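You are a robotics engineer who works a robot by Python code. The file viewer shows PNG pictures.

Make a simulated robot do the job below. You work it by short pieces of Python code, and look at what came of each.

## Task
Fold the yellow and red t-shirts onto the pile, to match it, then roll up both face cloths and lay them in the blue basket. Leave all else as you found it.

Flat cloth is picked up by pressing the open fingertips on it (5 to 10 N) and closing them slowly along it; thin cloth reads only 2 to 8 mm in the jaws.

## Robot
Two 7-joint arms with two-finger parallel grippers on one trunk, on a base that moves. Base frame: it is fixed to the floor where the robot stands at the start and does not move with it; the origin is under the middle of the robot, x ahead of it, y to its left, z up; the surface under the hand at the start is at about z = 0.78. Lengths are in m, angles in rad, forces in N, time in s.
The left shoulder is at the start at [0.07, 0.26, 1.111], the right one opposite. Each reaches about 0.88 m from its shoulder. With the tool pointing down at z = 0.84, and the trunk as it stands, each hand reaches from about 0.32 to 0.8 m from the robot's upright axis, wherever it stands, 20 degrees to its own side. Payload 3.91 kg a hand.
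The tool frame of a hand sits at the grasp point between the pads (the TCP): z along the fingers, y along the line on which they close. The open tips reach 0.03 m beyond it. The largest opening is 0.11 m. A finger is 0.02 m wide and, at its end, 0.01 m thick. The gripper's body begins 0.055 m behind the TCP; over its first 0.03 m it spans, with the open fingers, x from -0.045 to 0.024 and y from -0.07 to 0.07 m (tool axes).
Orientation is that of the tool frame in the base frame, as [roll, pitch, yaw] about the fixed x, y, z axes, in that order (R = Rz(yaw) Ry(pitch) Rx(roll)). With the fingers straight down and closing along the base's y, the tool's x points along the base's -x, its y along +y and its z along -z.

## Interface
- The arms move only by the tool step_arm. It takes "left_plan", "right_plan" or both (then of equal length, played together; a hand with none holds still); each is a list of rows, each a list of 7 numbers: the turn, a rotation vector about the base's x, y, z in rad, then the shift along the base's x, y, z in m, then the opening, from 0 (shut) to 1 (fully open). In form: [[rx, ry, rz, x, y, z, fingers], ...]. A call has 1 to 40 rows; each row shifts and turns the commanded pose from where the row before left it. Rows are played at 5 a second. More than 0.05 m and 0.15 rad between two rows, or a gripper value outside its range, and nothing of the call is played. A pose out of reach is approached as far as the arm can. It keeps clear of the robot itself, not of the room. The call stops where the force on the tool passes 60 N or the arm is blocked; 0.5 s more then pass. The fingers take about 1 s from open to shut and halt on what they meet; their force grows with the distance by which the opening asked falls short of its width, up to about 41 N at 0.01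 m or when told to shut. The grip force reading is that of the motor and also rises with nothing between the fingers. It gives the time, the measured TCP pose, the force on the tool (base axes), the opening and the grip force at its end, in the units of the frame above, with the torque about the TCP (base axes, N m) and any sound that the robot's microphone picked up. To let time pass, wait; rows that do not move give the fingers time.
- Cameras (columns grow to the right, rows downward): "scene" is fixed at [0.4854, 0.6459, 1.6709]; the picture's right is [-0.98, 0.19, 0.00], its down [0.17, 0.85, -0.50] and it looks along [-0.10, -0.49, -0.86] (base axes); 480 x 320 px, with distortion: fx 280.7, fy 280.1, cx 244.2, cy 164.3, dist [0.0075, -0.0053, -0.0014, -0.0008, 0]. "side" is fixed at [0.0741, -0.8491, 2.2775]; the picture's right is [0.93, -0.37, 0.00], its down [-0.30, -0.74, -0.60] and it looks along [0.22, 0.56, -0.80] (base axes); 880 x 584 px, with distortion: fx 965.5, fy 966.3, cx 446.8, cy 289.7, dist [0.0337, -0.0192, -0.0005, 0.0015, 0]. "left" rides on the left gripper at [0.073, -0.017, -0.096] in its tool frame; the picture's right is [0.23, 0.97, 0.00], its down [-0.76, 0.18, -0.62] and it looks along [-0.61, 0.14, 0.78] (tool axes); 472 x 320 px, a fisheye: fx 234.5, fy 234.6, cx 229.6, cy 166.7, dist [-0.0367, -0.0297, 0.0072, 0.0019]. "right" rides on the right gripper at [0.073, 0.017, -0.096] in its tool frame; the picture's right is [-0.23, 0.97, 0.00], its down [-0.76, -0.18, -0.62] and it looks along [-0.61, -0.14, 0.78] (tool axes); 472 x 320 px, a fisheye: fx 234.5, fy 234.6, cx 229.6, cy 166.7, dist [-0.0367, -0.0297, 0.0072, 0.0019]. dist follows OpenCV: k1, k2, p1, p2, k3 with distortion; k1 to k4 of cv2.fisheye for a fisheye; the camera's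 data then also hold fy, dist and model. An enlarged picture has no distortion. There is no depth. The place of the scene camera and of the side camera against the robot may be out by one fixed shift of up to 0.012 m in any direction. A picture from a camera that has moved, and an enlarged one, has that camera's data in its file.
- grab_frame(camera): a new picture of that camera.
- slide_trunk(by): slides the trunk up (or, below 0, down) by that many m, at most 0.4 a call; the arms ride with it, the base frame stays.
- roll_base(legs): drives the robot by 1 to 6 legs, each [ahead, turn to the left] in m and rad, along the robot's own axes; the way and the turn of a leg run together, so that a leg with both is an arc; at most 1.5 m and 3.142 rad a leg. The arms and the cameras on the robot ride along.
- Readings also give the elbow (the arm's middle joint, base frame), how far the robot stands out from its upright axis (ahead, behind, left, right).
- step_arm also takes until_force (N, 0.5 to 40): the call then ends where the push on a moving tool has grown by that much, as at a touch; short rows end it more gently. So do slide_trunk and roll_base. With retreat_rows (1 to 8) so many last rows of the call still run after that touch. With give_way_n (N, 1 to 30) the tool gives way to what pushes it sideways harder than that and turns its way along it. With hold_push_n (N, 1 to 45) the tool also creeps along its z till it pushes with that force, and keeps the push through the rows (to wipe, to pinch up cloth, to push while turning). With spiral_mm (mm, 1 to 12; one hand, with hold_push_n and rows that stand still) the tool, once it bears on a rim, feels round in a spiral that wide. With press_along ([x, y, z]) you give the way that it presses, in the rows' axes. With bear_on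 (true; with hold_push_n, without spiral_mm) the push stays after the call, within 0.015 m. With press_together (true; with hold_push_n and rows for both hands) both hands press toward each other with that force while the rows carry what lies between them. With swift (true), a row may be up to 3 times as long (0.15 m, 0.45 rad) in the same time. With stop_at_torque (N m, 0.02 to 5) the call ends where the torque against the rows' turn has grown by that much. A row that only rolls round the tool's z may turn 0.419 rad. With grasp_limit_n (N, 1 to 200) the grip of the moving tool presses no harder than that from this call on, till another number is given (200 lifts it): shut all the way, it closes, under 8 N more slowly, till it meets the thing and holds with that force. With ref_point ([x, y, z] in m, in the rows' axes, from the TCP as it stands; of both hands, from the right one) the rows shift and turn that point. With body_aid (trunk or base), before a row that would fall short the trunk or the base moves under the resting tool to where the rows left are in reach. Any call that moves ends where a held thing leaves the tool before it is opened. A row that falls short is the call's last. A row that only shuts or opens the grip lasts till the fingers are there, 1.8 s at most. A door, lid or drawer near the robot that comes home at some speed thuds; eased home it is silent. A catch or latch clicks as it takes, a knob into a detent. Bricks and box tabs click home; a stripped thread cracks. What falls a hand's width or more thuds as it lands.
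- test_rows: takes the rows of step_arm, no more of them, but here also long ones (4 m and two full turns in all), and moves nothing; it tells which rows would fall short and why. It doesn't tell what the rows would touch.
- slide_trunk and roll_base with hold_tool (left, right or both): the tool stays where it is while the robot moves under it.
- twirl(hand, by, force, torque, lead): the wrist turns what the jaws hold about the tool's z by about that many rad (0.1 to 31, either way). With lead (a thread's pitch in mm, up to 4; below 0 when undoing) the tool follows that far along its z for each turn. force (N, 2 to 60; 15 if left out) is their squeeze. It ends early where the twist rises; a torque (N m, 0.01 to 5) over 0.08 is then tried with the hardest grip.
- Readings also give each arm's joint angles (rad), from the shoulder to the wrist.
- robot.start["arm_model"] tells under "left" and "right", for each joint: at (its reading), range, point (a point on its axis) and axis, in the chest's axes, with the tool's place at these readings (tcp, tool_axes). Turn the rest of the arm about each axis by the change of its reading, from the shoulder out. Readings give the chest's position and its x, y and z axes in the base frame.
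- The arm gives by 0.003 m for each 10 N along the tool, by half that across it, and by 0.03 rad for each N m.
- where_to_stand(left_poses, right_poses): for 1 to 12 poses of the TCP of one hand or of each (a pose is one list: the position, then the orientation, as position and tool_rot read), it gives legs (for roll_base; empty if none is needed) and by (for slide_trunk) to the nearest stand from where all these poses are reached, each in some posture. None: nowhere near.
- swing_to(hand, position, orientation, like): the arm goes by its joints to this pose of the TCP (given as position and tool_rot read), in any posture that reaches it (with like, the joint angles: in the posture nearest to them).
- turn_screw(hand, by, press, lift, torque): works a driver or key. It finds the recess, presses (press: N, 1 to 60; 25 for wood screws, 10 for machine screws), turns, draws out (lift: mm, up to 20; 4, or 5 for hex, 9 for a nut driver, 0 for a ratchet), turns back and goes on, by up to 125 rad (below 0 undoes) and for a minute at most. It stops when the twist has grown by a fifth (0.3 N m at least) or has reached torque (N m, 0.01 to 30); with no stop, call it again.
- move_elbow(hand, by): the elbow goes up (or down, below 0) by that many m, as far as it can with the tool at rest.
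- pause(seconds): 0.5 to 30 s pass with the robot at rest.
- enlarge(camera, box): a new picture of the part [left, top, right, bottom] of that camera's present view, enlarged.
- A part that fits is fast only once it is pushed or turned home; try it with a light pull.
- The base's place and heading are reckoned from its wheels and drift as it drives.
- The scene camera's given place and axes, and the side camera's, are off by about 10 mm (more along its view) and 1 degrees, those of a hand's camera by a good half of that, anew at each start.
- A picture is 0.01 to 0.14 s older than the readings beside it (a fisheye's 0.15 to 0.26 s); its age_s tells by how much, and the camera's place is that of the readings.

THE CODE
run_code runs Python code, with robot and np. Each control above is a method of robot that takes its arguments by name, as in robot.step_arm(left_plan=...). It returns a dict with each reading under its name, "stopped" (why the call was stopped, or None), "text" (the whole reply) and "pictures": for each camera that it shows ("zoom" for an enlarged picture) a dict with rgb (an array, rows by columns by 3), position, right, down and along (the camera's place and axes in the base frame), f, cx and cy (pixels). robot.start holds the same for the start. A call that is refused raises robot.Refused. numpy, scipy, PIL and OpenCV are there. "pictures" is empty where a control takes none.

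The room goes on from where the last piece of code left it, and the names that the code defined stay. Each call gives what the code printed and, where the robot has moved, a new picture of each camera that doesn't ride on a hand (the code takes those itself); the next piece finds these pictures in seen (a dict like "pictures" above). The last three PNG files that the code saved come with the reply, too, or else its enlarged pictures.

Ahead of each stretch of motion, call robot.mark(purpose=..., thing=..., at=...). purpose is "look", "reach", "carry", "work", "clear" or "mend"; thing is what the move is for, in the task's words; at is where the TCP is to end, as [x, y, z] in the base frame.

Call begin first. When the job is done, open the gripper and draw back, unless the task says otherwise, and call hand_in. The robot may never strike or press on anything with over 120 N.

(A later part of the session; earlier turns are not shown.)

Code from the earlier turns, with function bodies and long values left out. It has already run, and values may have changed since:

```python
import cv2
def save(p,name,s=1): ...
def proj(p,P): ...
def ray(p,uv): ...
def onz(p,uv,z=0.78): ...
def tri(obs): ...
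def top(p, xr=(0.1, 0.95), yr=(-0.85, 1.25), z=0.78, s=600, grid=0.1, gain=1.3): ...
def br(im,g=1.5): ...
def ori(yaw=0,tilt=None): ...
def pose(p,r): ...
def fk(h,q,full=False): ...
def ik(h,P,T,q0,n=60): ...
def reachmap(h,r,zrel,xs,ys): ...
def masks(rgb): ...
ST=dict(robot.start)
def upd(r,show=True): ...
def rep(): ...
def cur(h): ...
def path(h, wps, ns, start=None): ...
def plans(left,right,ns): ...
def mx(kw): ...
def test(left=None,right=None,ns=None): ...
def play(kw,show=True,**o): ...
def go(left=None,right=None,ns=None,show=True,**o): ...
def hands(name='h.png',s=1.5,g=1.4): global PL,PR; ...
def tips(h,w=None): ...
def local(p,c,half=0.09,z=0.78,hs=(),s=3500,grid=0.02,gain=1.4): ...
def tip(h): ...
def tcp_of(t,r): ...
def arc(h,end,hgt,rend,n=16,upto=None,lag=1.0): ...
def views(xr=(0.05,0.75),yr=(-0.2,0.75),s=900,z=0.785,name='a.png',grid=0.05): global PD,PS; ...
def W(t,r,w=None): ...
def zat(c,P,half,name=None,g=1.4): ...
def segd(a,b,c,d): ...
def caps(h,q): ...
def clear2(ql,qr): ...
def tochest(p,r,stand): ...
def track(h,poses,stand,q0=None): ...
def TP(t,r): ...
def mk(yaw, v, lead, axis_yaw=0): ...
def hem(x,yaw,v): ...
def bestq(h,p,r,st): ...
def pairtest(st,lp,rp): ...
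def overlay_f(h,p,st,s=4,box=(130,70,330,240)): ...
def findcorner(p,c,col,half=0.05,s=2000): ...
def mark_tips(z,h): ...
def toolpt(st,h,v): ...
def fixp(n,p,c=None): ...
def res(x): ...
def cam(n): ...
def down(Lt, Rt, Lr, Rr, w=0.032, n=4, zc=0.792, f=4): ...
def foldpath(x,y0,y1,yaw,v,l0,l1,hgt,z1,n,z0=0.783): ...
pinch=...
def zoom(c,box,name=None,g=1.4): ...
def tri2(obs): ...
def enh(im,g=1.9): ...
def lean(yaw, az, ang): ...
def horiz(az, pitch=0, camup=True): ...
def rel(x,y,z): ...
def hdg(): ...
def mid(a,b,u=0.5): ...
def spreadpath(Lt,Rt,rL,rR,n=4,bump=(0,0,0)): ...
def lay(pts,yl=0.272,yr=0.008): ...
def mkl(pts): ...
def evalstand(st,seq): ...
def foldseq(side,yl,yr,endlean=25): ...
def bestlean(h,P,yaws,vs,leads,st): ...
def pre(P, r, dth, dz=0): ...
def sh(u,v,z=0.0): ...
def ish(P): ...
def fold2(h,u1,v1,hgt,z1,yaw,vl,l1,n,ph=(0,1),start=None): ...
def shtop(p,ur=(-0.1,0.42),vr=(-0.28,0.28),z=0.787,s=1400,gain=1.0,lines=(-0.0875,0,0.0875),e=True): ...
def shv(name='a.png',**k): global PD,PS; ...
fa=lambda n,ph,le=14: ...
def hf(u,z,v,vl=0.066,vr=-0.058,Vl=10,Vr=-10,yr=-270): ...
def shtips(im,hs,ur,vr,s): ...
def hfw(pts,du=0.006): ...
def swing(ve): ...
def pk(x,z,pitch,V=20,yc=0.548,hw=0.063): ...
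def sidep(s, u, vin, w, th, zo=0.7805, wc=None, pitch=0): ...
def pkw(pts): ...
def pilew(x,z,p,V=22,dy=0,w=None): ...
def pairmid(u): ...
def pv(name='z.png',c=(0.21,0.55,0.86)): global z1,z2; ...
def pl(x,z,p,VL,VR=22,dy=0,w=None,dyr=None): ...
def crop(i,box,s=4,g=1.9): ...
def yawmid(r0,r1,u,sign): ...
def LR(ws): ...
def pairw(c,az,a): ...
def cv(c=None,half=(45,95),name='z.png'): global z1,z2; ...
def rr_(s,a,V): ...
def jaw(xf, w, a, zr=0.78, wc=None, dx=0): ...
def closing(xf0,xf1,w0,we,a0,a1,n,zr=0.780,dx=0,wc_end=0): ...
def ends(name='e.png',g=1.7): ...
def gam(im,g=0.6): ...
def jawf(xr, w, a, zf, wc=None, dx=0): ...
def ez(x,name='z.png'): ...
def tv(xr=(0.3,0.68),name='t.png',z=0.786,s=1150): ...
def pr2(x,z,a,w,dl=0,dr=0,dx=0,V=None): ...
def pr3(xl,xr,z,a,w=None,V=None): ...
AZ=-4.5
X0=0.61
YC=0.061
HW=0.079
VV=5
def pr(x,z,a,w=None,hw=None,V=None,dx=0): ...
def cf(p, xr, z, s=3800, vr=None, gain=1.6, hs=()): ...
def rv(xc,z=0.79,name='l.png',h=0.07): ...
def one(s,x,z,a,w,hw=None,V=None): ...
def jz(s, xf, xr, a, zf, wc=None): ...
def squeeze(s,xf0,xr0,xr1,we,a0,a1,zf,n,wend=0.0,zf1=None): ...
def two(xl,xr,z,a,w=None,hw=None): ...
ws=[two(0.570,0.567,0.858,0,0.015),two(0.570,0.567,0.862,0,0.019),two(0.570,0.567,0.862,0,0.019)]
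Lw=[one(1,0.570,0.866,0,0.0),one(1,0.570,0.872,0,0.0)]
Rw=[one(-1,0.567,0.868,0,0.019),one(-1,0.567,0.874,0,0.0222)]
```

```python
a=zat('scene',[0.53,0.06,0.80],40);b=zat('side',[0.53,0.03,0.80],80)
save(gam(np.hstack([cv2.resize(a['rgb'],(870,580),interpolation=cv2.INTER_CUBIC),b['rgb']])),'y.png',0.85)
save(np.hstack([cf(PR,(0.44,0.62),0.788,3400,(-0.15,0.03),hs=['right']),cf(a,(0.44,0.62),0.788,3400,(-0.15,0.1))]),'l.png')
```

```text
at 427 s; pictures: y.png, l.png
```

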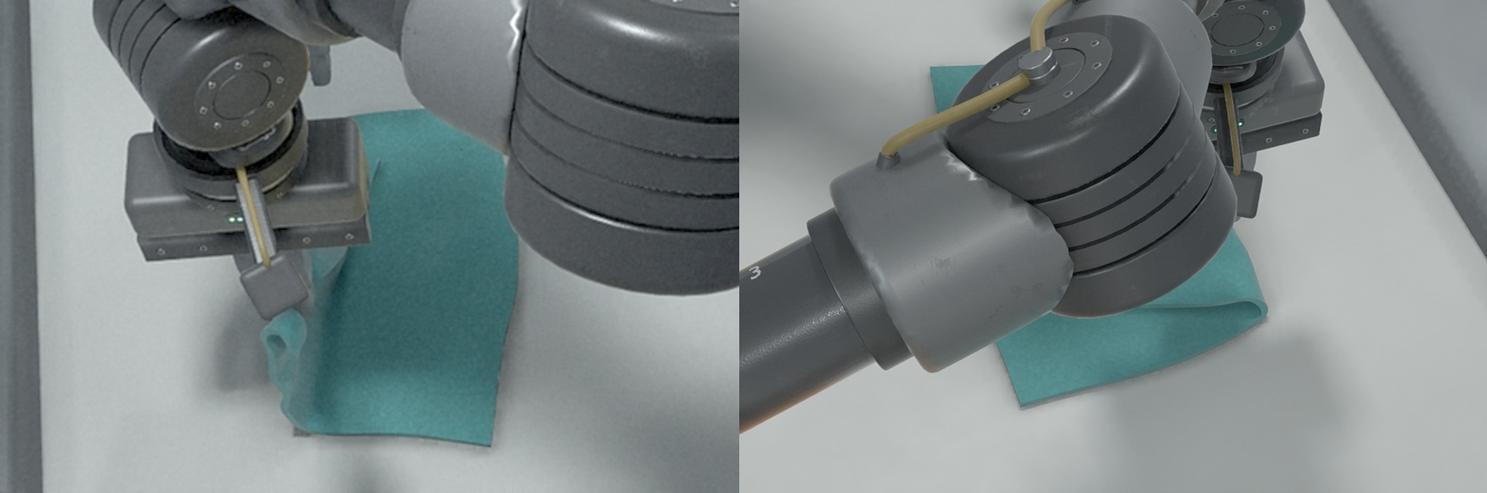

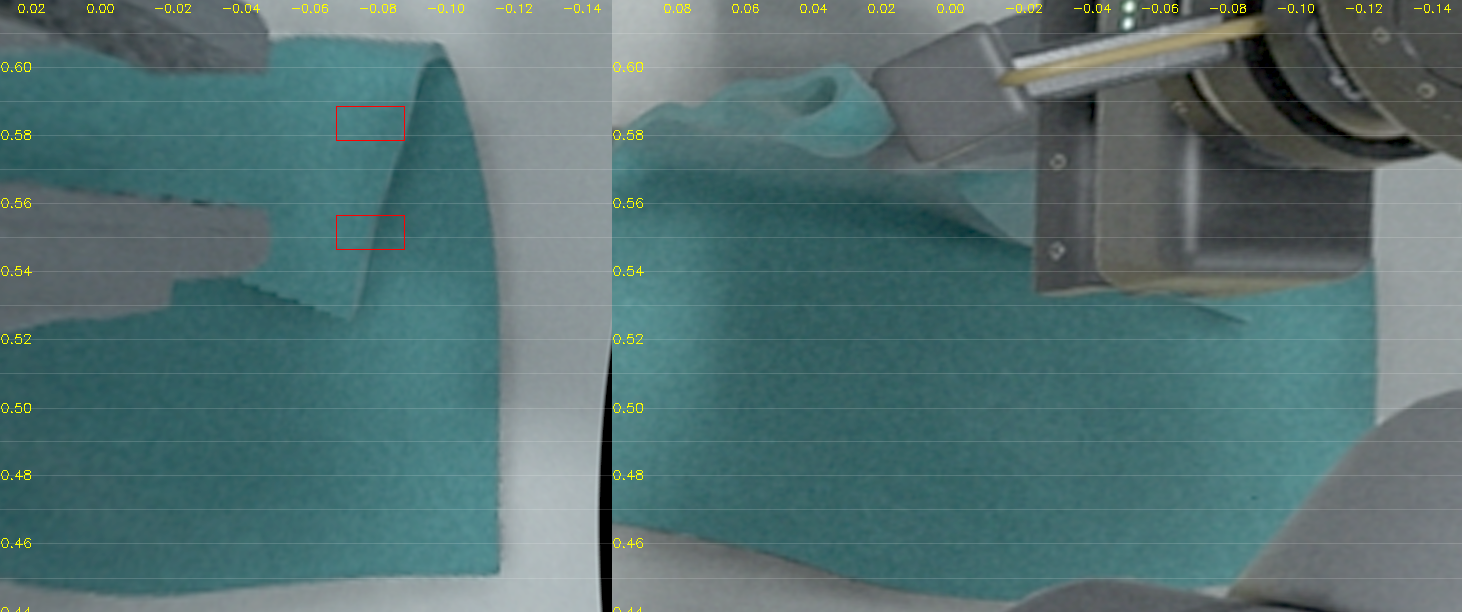

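```python
Lw=[one(1,0.583,0.84,0,0.0),one(1,0.596,0.812,0,0.0),one(1,0.600,0.808,0,0.026),one(1,0.592,0.842,0,0.034),one(1,0.50,0.838,0,0.04,hw=0.09)]
Rw=[one(-1,0.56,0.87,0,0.026),one(-1,0.54,0.862,0,0.03),one(-1,0.52,0.853,0,0.034),one(-1,0.50,0.845,0,0.038),one(-1,0.485,0.838,0,0.04,hw=0.082)]
ns=[2,2,2,2,4];r=test(Lw,Rw,ns)
if 'every row' in r['text']:
    robot.mark(purpose='mend',thing='teal face cloth',at=list(Lw[-1][0]))
    go(Lw,Rw,ns);hands();rv(0.50,z=0.785,h=0.085)
```

```text
{'left_plan': (np.float64(0.0336), np.float64(0.002), 12), 'right_plan': (np.float64(0.012), np.float64(0.001), 12)}
every row is in reach
t 429.7 stopped None
  left [0.5073 0.1598 0.8687] rv [  0.3  -0.  -94.3] F [0.0, 0.9, 0.2] w 0.0401 gf 0.1 q [ 1.83  0.14 -1.96  1.59 -1.22  0.24  1.34] el [0.405, 0.364, 1.204]
  right [ 0.4787 -0.0109  0.8678] rv [-0.3 -0.1 85.5] F [0.5, -0.3, -0.2] w 0.0409 gf 0.1 q [ 1.89  0.18 -2.03  1.76 -1.12  0.23  1.67] el [0.41, -0.22, 1.225]
["left joints allow a turn about the tool's z of: [4.538, -1.745]", "right joints allow a turn about the tool's z of: [1.396, -4.887]"]
at 430 s; pictures: scene, side, h.png, l.png
```

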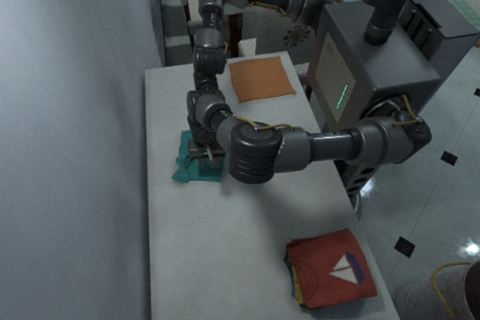

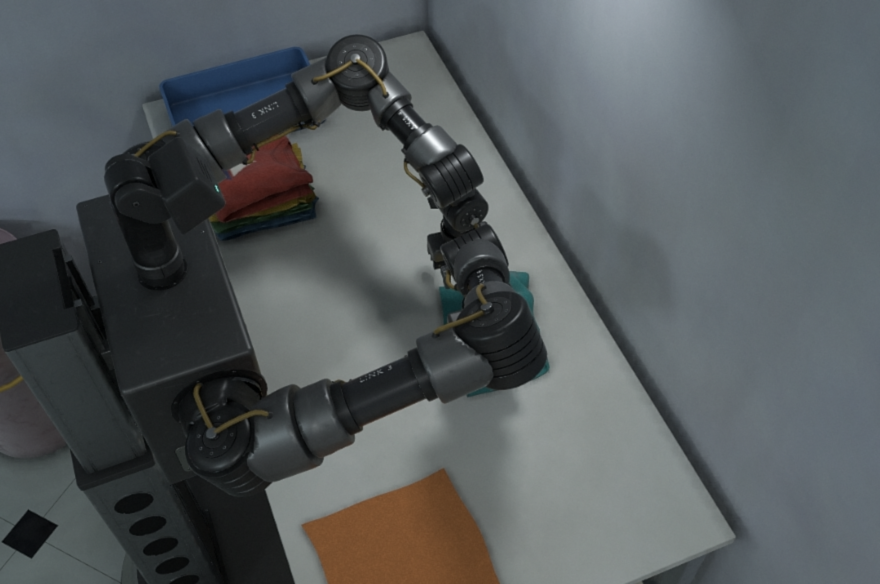

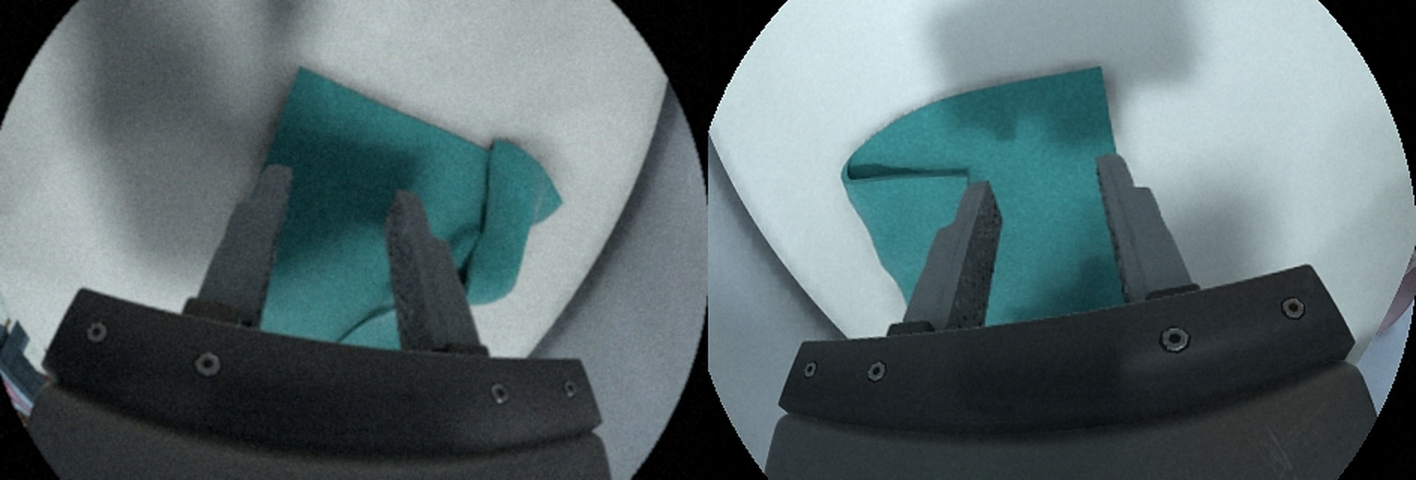

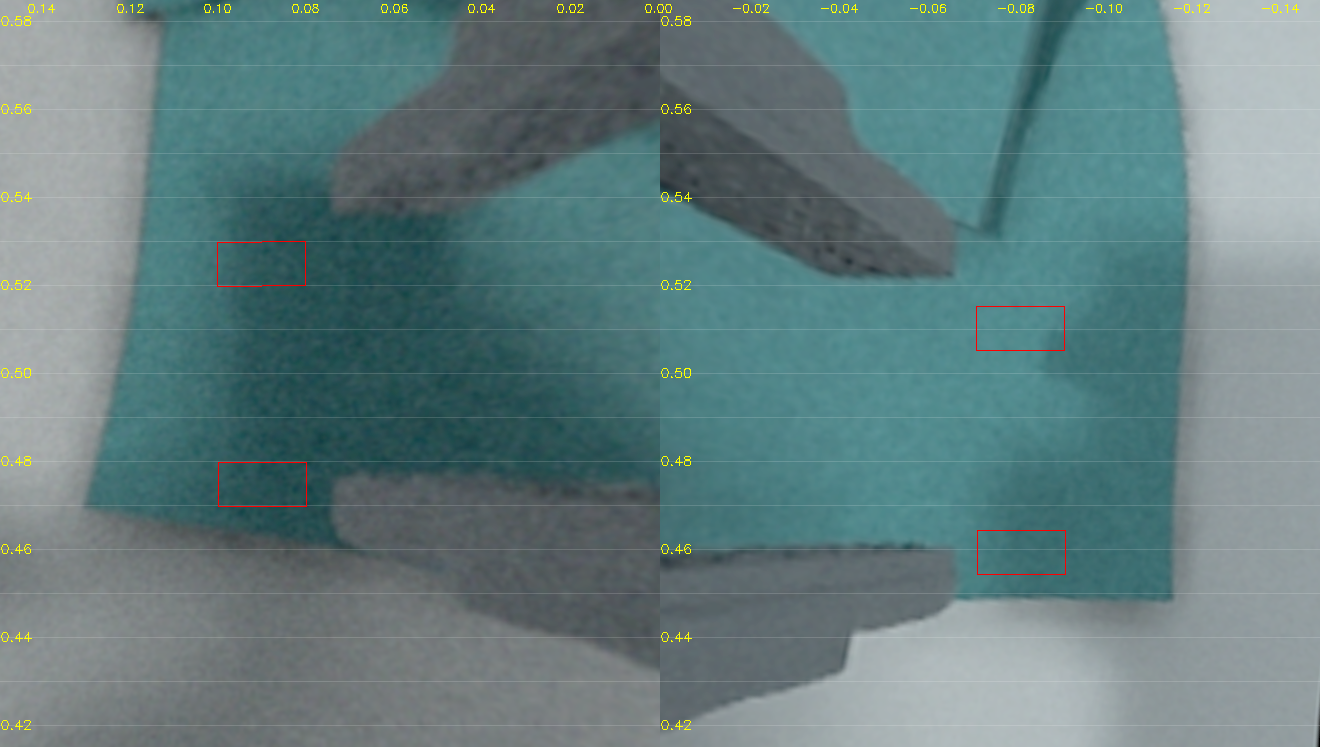

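```python
import inspect
rep();print(ST['robot x, y, heading'],AZ,X0,YC,HW,VV)
hands();cv([0.53,0.02,0.79],(45,95));tv((0.38,0.72))
```

```text
t 429.7 stopped None
  left [0.5073 0.1598 0.8687] rv [  0.3  -0.  -94.3] F [0.0, 0.9, 0.2] w 0.0401 gf 0.1 q [ 1.83  0.14 -1.96  1.59 -1.22  0.24  1.34] el [0.405, 0.364, 1.204]
  right [ 0.4787 -0.0109  0.8678] rv [-0.3 -0.1 85.5] F [0.5, -0.3, -0.2] w 0.0409 gf 0.1 q [ 1.89  0.18 -2.03  1.76 -1.12  0.23  1.67] el [0.41, -0.22, 1.225]
[-0.0319, 0.0701, 0.014] -4.5 0.61 0.061 0.079 5
at 430 s; pictures: h.png, z.png, t.png
```

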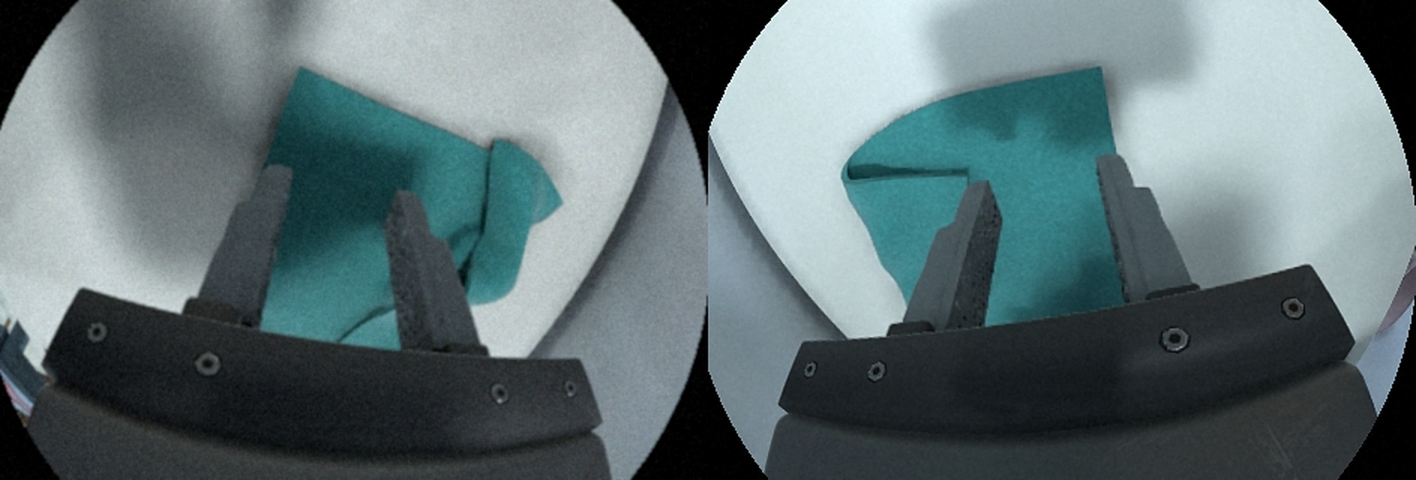

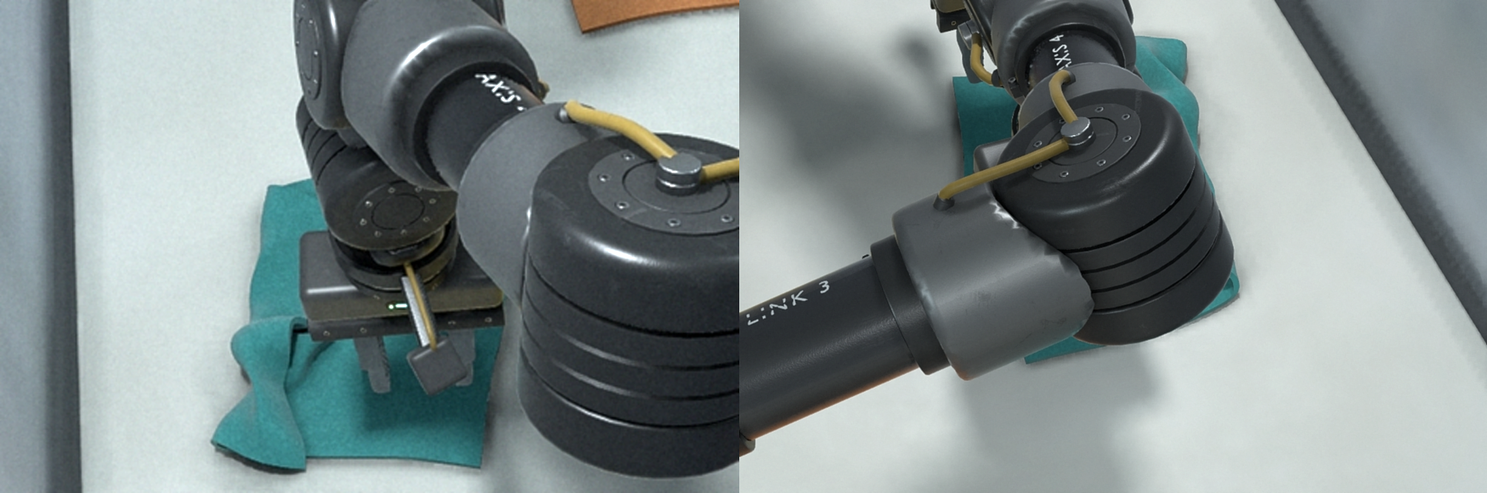

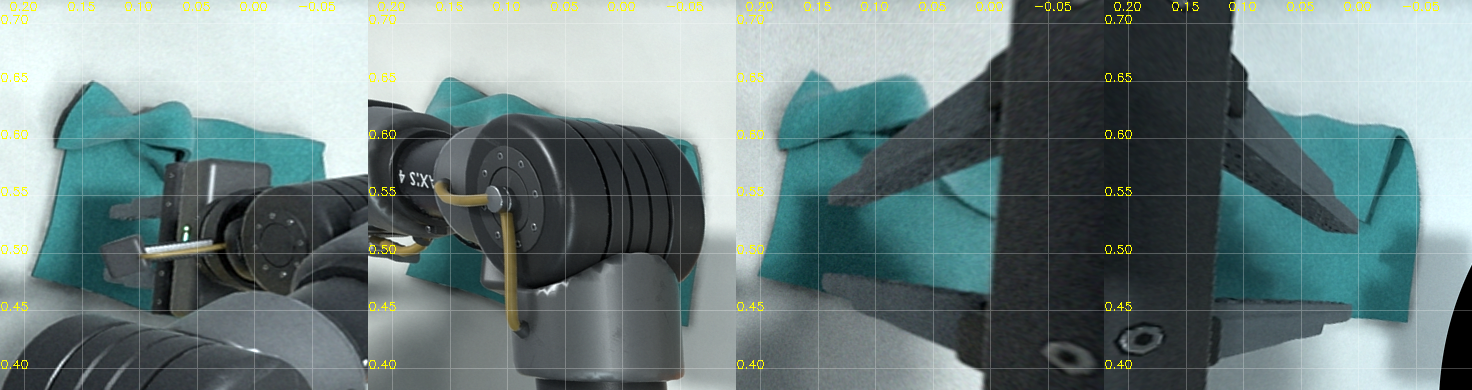

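```python
AZ,X0,YC=-9.7,0.458,0.079
L,R=pr(0.487,0.79,0,0.04,hw=0.08)
Lt=L[0]+L[1].apply([0,0,0.03]);Rt=R[0]+R[1].apply([0,0,0.03]);print(Lt,Rt)
robot.mark(purpose='reach',thing='teal face cloth',at=[float(Lt[0]),float(Lt[1]),0.812])
ok=down(Lt,Rt,L[1],R[1],w=0.04,n=4);rep()
hands();rv(0.49,0.785)
```

```text
[0.50006455 0.15297009 0.79      ] [ 0.47310625 -0.00474247  0.79      ]
{'left_plan': (np.float64(0.0119), np.float64(0.024), 4), 'right_plan': (np.float64(0.0116), np.float64(0.023), 4)}
every row is in reach
STOP: stopped in row 5 (left hand): the force on the tool changed by as much as was asked; the commanded pose now lies on the row's line, as far along as the tool got
t 432.4 stopped stopped in row 5 (left hand): the force on the tool changed by as much as was asked; the commanded pose now lies on the row's line, as far along as the tool got
  left [0.4997 0.1528 0.8148] rv [ -0.2  -0.2 -99.8] F [0.1, 1.0, 1.9] w 0.0401 gf 0.0 q [ 1.73  0.12 -2.    1.57 -1.16  0.16  1.25] el [0.413, 0.356, 1.167]
  right [ 0.4729 -0.0046  0.8149] rv [ 0.1 -0.1 80.4] F [0.3, 0.1, 1.2] w 0.0391 gf 1.3 q [ 1.78  0.15 -2.06  1.73 -1.09  0.13  1.75] el [0.42, -0.211, 1.184]
at 433 s; pictures: scene, side, h.png, l.png
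```

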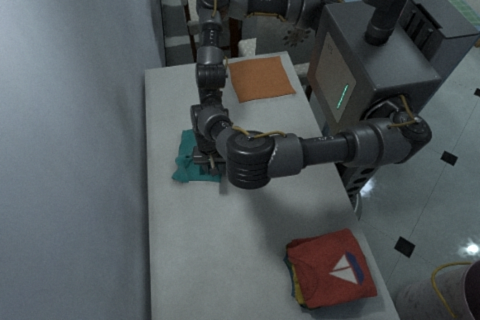

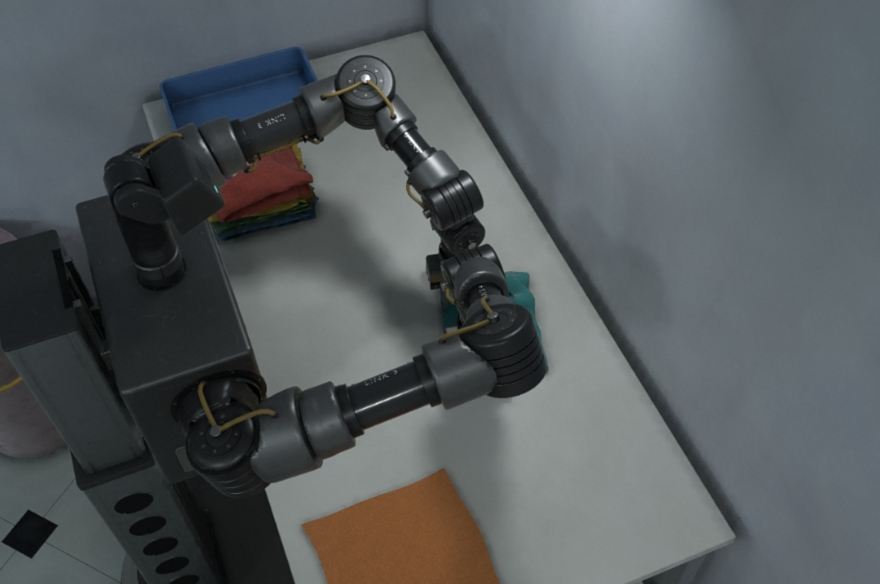

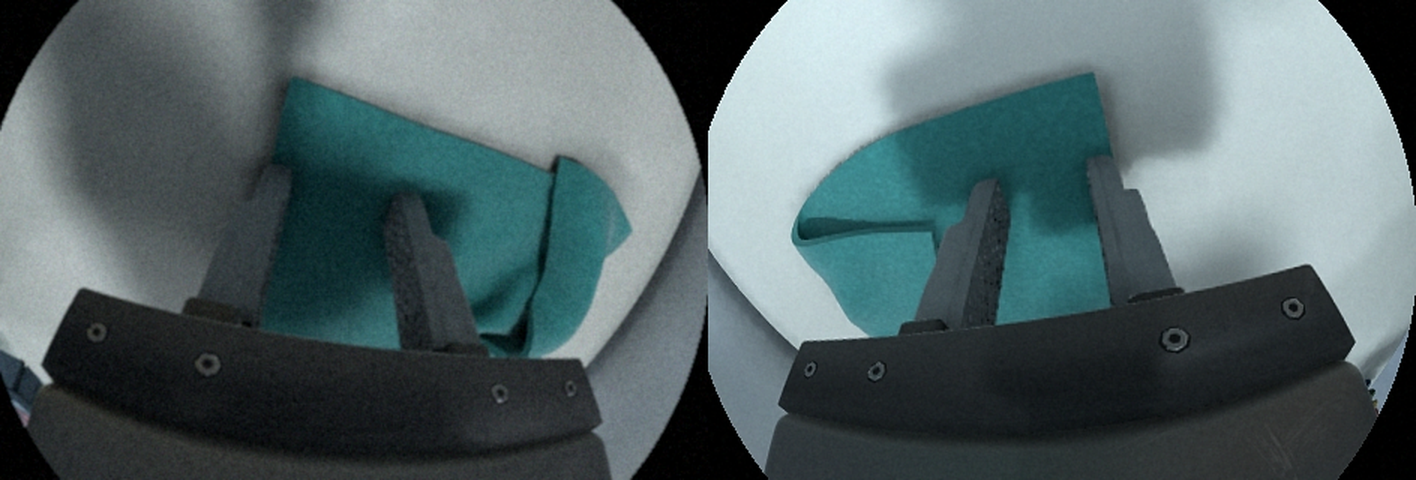

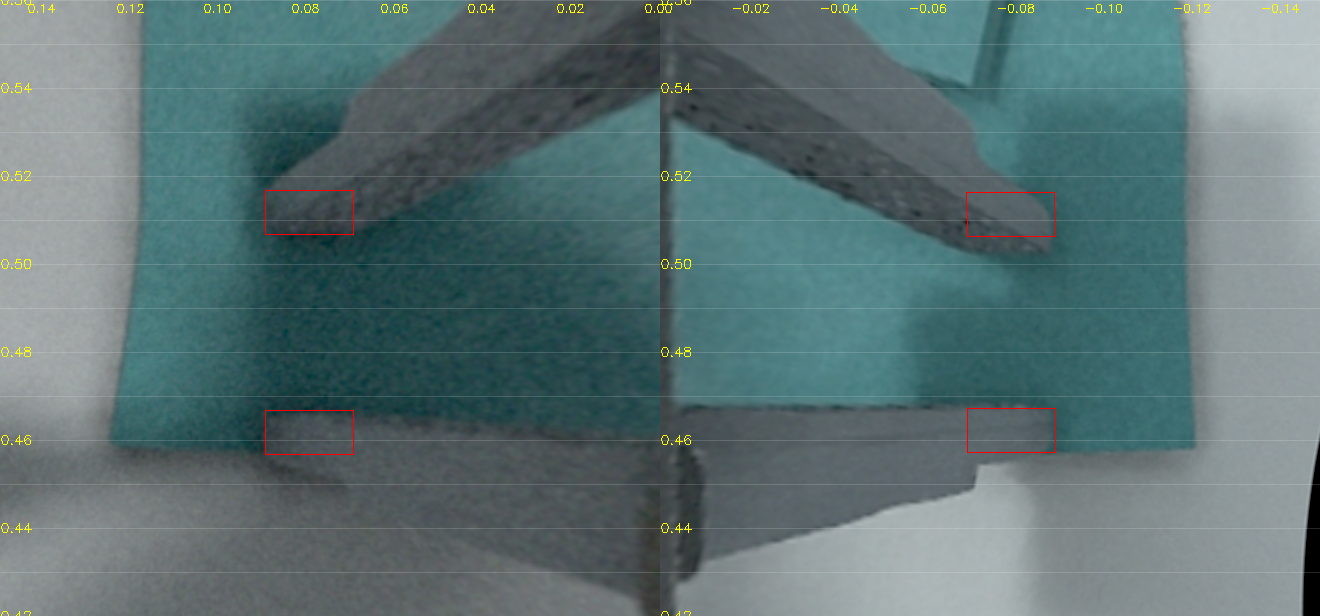

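```python
robot.mark(purpose='work',thing='teal face cloth',at=[0.5,0.153,0.812])
r=pinch({'left':None,'right':None},n=8,pre=3,post=2)
hands();ez(0.49)
```

```text
t 450.3 stopped None
  left [0.4995 0.1526 0.8139] rv [ -0.2  -0.2 -99.8] F [0.6, 1.5, 7.3] w 0.0065 gf 4.7 q [ 1.72  0.12 -1.99  1.56 -1.16  0.16  1.25] el [0.413, 0.357, 1.165]
  right [ 0.4726 -0.0041  0.8139] rv [-0.3 -0.2 80.4] F [1.1, -0.9, 6.7] w 0.0068 gf 5.9 q [ 1.78  0.15 -2.06  1.73 -1.09  0.13  1.75] el [0.42, -0.21, 1.183]
["left joints allow a turn about the tool's z of: [4.538, -1.745]", "right joints allow a turn about the tool's z of: [1.222, -4.887]"]
at 450 s; pictures: scene, side, h.png, z.png
```

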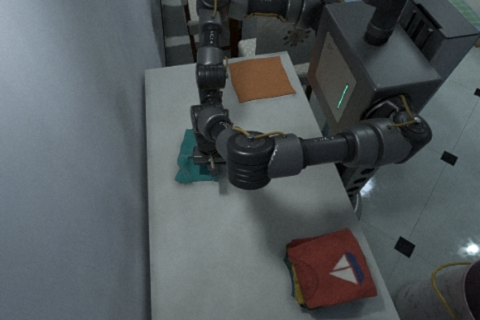

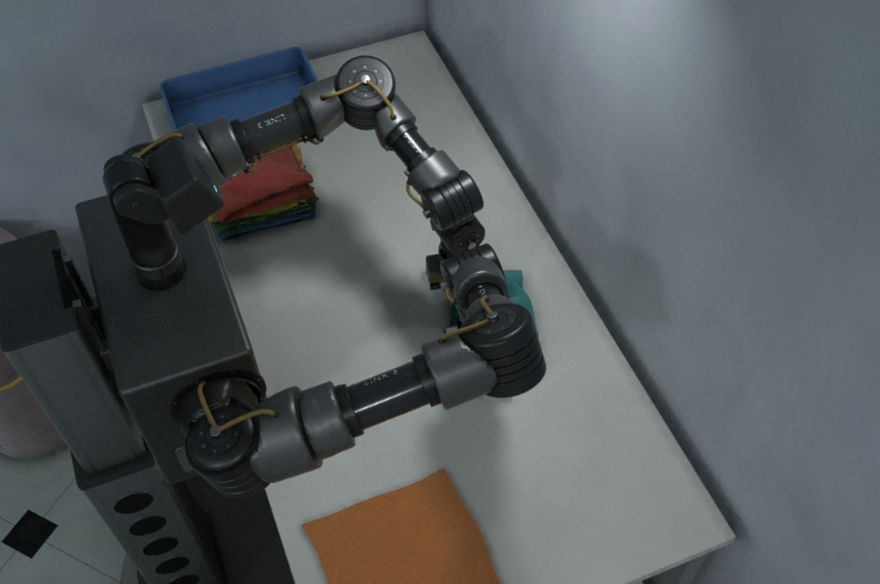

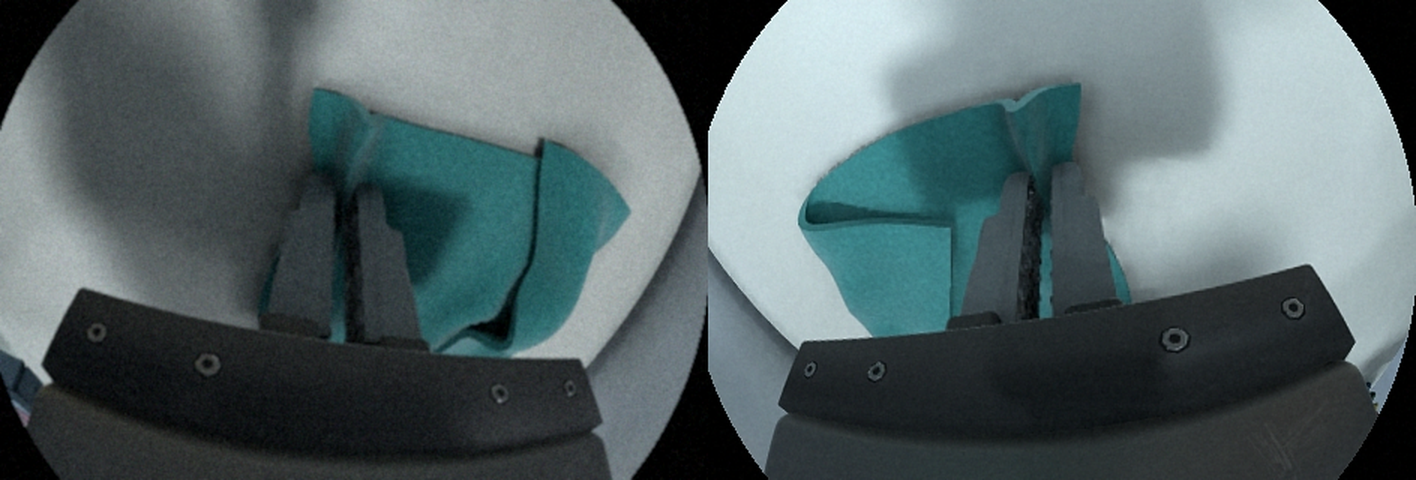

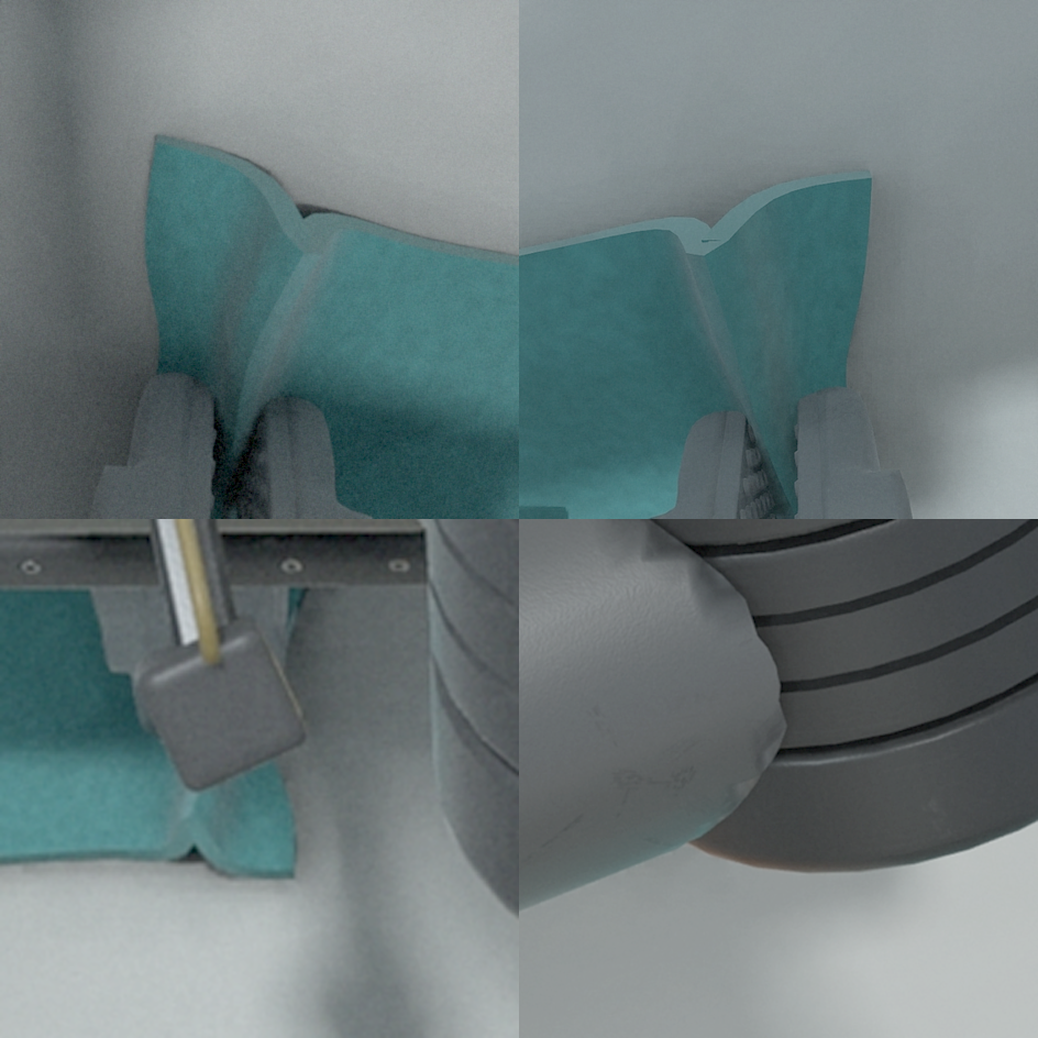

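```python
ws=[]
X0=0.487;HW=0.08
for az,x,z,a in[(-9.7,0.487,0.82,0),(-8,0.485,0.90,0),(-4,0.45,0.99,0),(-1,0.39,1.04,4),(0,0.322,1.045,10)]:
    AZ=az;YC=0.074;ws.append(pr(x,z,a,0,hw=0.0805))
L,R=LR(ws);ns=[2,3,4,4,4]
r=test(L,R,ns)
if 'every row' in r['text']:
    robot.mark(purpose='work',thing='teal face cloth',at=[0.327,0.155,1.075])
    go(L,R,ns);hands();cv([0.32,0.074,0.93],(60,130))
```

```text
{'left_plan': (np.float64(0.0284), np.float64(0.027), 17), 'right_plan': (np.float64(0.0283), np.float64(0.027), 17)}
every row is in reach
t 454.2 stopped None
  left [0.3278 0.1543 1.0715] rv [ -7.6   8.1 -89.9] F [0.0, 0.7, 0.0] w 0.004 gf 40.9 q [ 2.28  0.26 -1.7   2.09 -1.19  0.79  1.92] el [0.32, 0.402, 1.362]
  right [ 0.3274 -0.0069  1.0713] rv [ 7.8  8.1 89.4] F [0.4, -0.1, -0.4] w 0.004 gf 41.3 q [ 2.29  0.28 -1.7   2.12 -1.16  0.79  1.98] el [0.33, -0.258, 1.363]
["left joints allow a turn about the tool's z of: [4.887, -1.047]", "right joints allow a turn about the tool's z of: [1.047, -5.061]"]
at 456 s; pictures: scene, side, h.png, z.png
```

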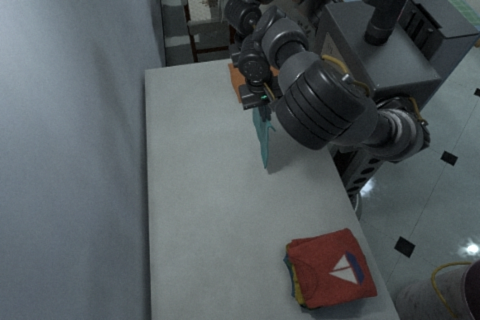

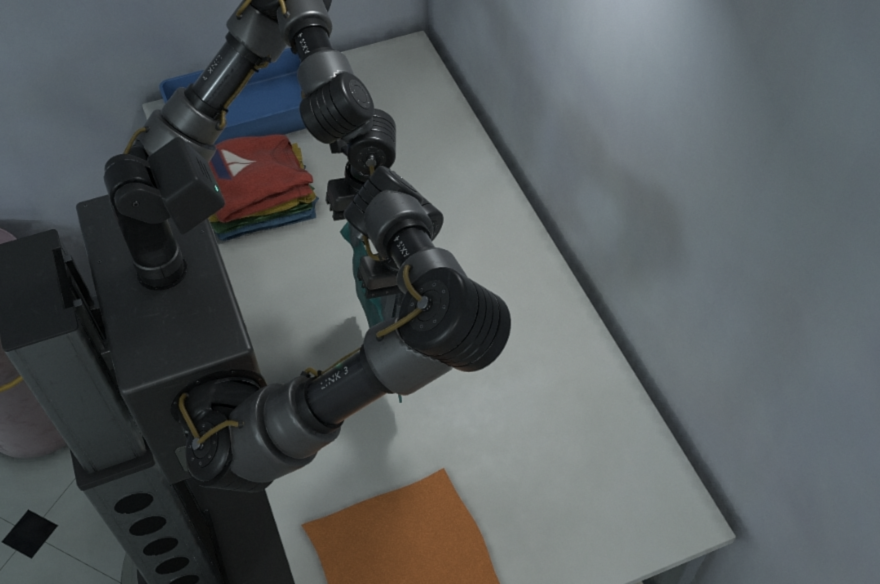

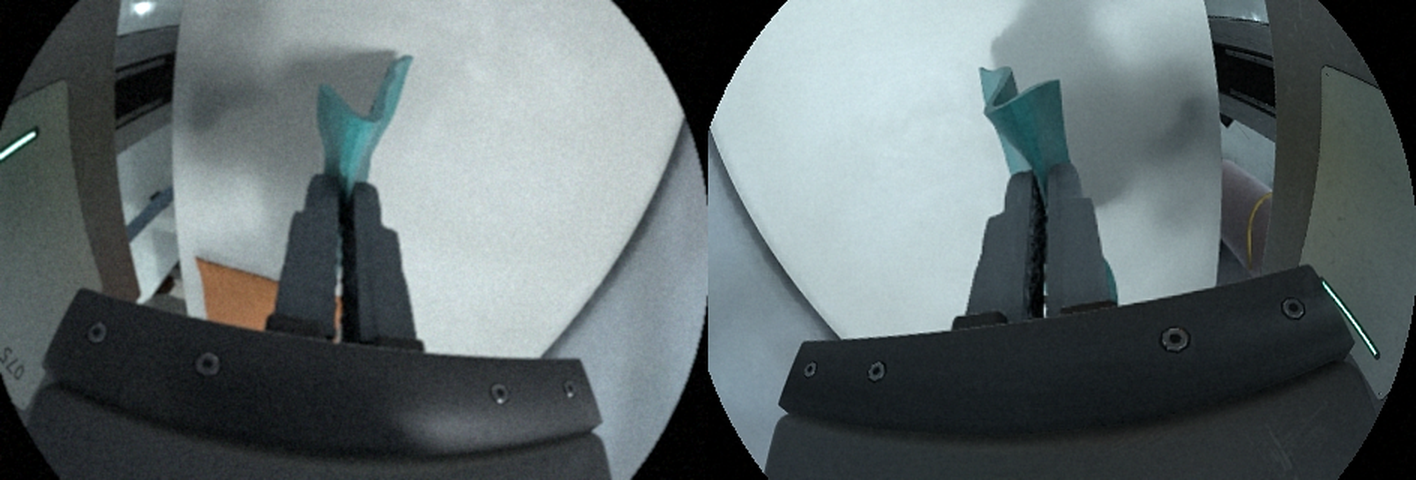

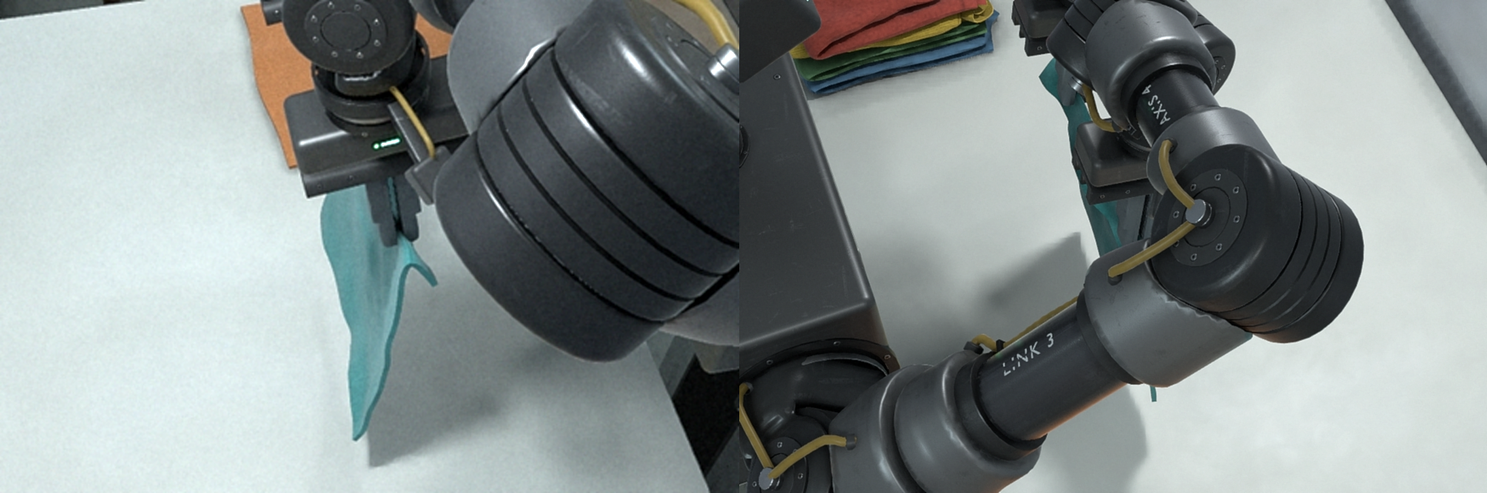

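```python
a=zoom('left',[175,15,315,135]);b=zoom('right',[145,15,285,135])
save(gam(np.hstack([a['rgb'],b['rgb']])),'z2.png',1.4)
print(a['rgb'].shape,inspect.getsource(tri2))
```

```text
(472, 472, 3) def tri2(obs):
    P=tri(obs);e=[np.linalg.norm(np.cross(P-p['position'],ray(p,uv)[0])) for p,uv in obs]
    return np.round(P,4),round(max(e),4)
at 459 s; pictures: z2.png
```

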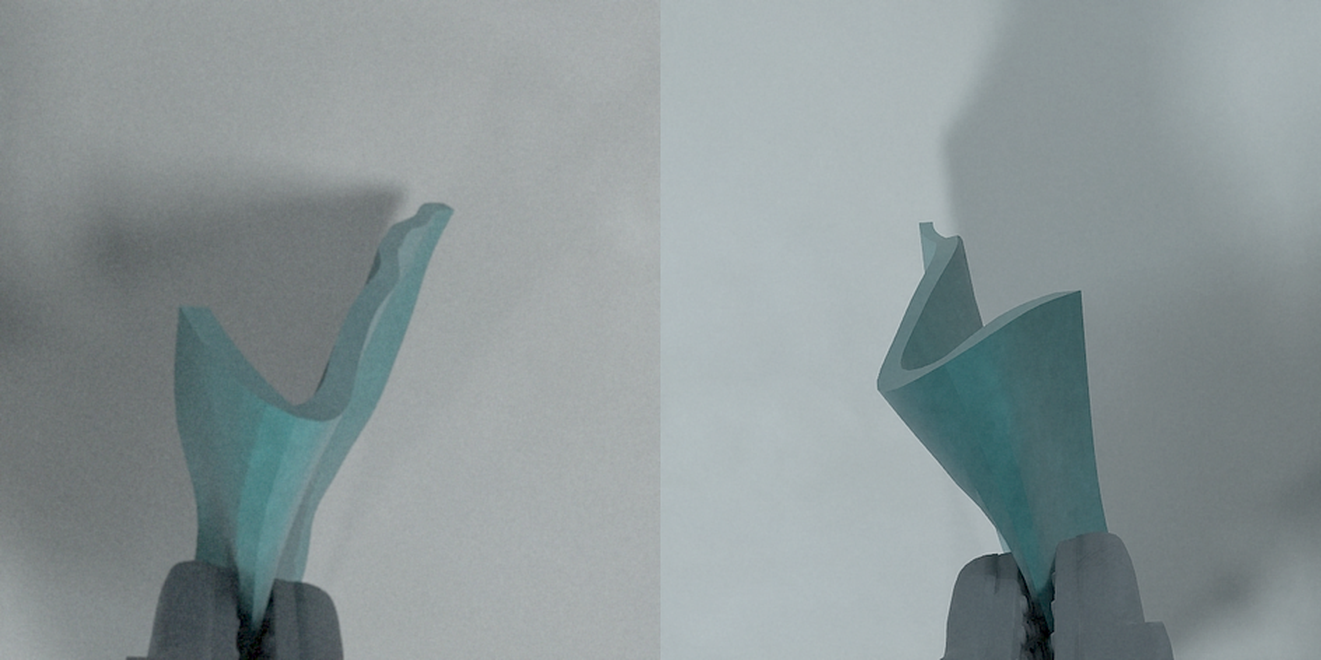

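```python
AZ=0;HW=0.0808
P=[(0.327,1.02,14),(0.372,0.978,14),(0.445,0.918,12),(0.512,0.865,6),(0.55,0.832,-10),(0.547,0.823,-30),(0.53,0.819,-49)]
L,R=LR([pr(x,z,a,0) for x,z,a in P]);ns=[2,3,4,4,3,3,3]
r=test(L,R,ns)
if 'every row' in r['text']:
    robot.mark(purpose='work',thing='teal face cloth',at=[0.507,0.157,0.839])
    go(L,R,ns);hands();cv([0.46,0.074,0.80],(45,95),'c.png');ez(0.52)
```

```text
{'left_plan': (np.float64(0.024), np.float64(0.117), 22), 'right_plan': (np.float64(0.024), np.float64(0.117), 22)}
every row is in reach
t 465.2 stopped None
  left [0.5074 0.1569 0.8383] rv [ 34.5 -41.9 -86. ] F [0.0, 0.1, 0.2] w 0.004 gf 41.7 q [ 1.8   0.02 -2.24  2.08 -1.17 -0.91  2.04] el [0.41, 0.323, 1.189]
  right [ 0.5077 -0.0098  0.8378] rv [-34.4 -42.1  86.5] F [0.3, -1.3, -1.0] w 0.004 gf 41.0 q [ 1.81  0.02 -2.26  2.11 -1.21 -0.92  2.12] el [0.419, -0.166, 1.19]
["left joints allow a turn about the tool's z of: [5.061, -1.047]", "right joints allow a turn about the tool's z of: [0.873, -5.236]"]
at 465 s; pictures: scene, side, h.png, c.png, z.png
```

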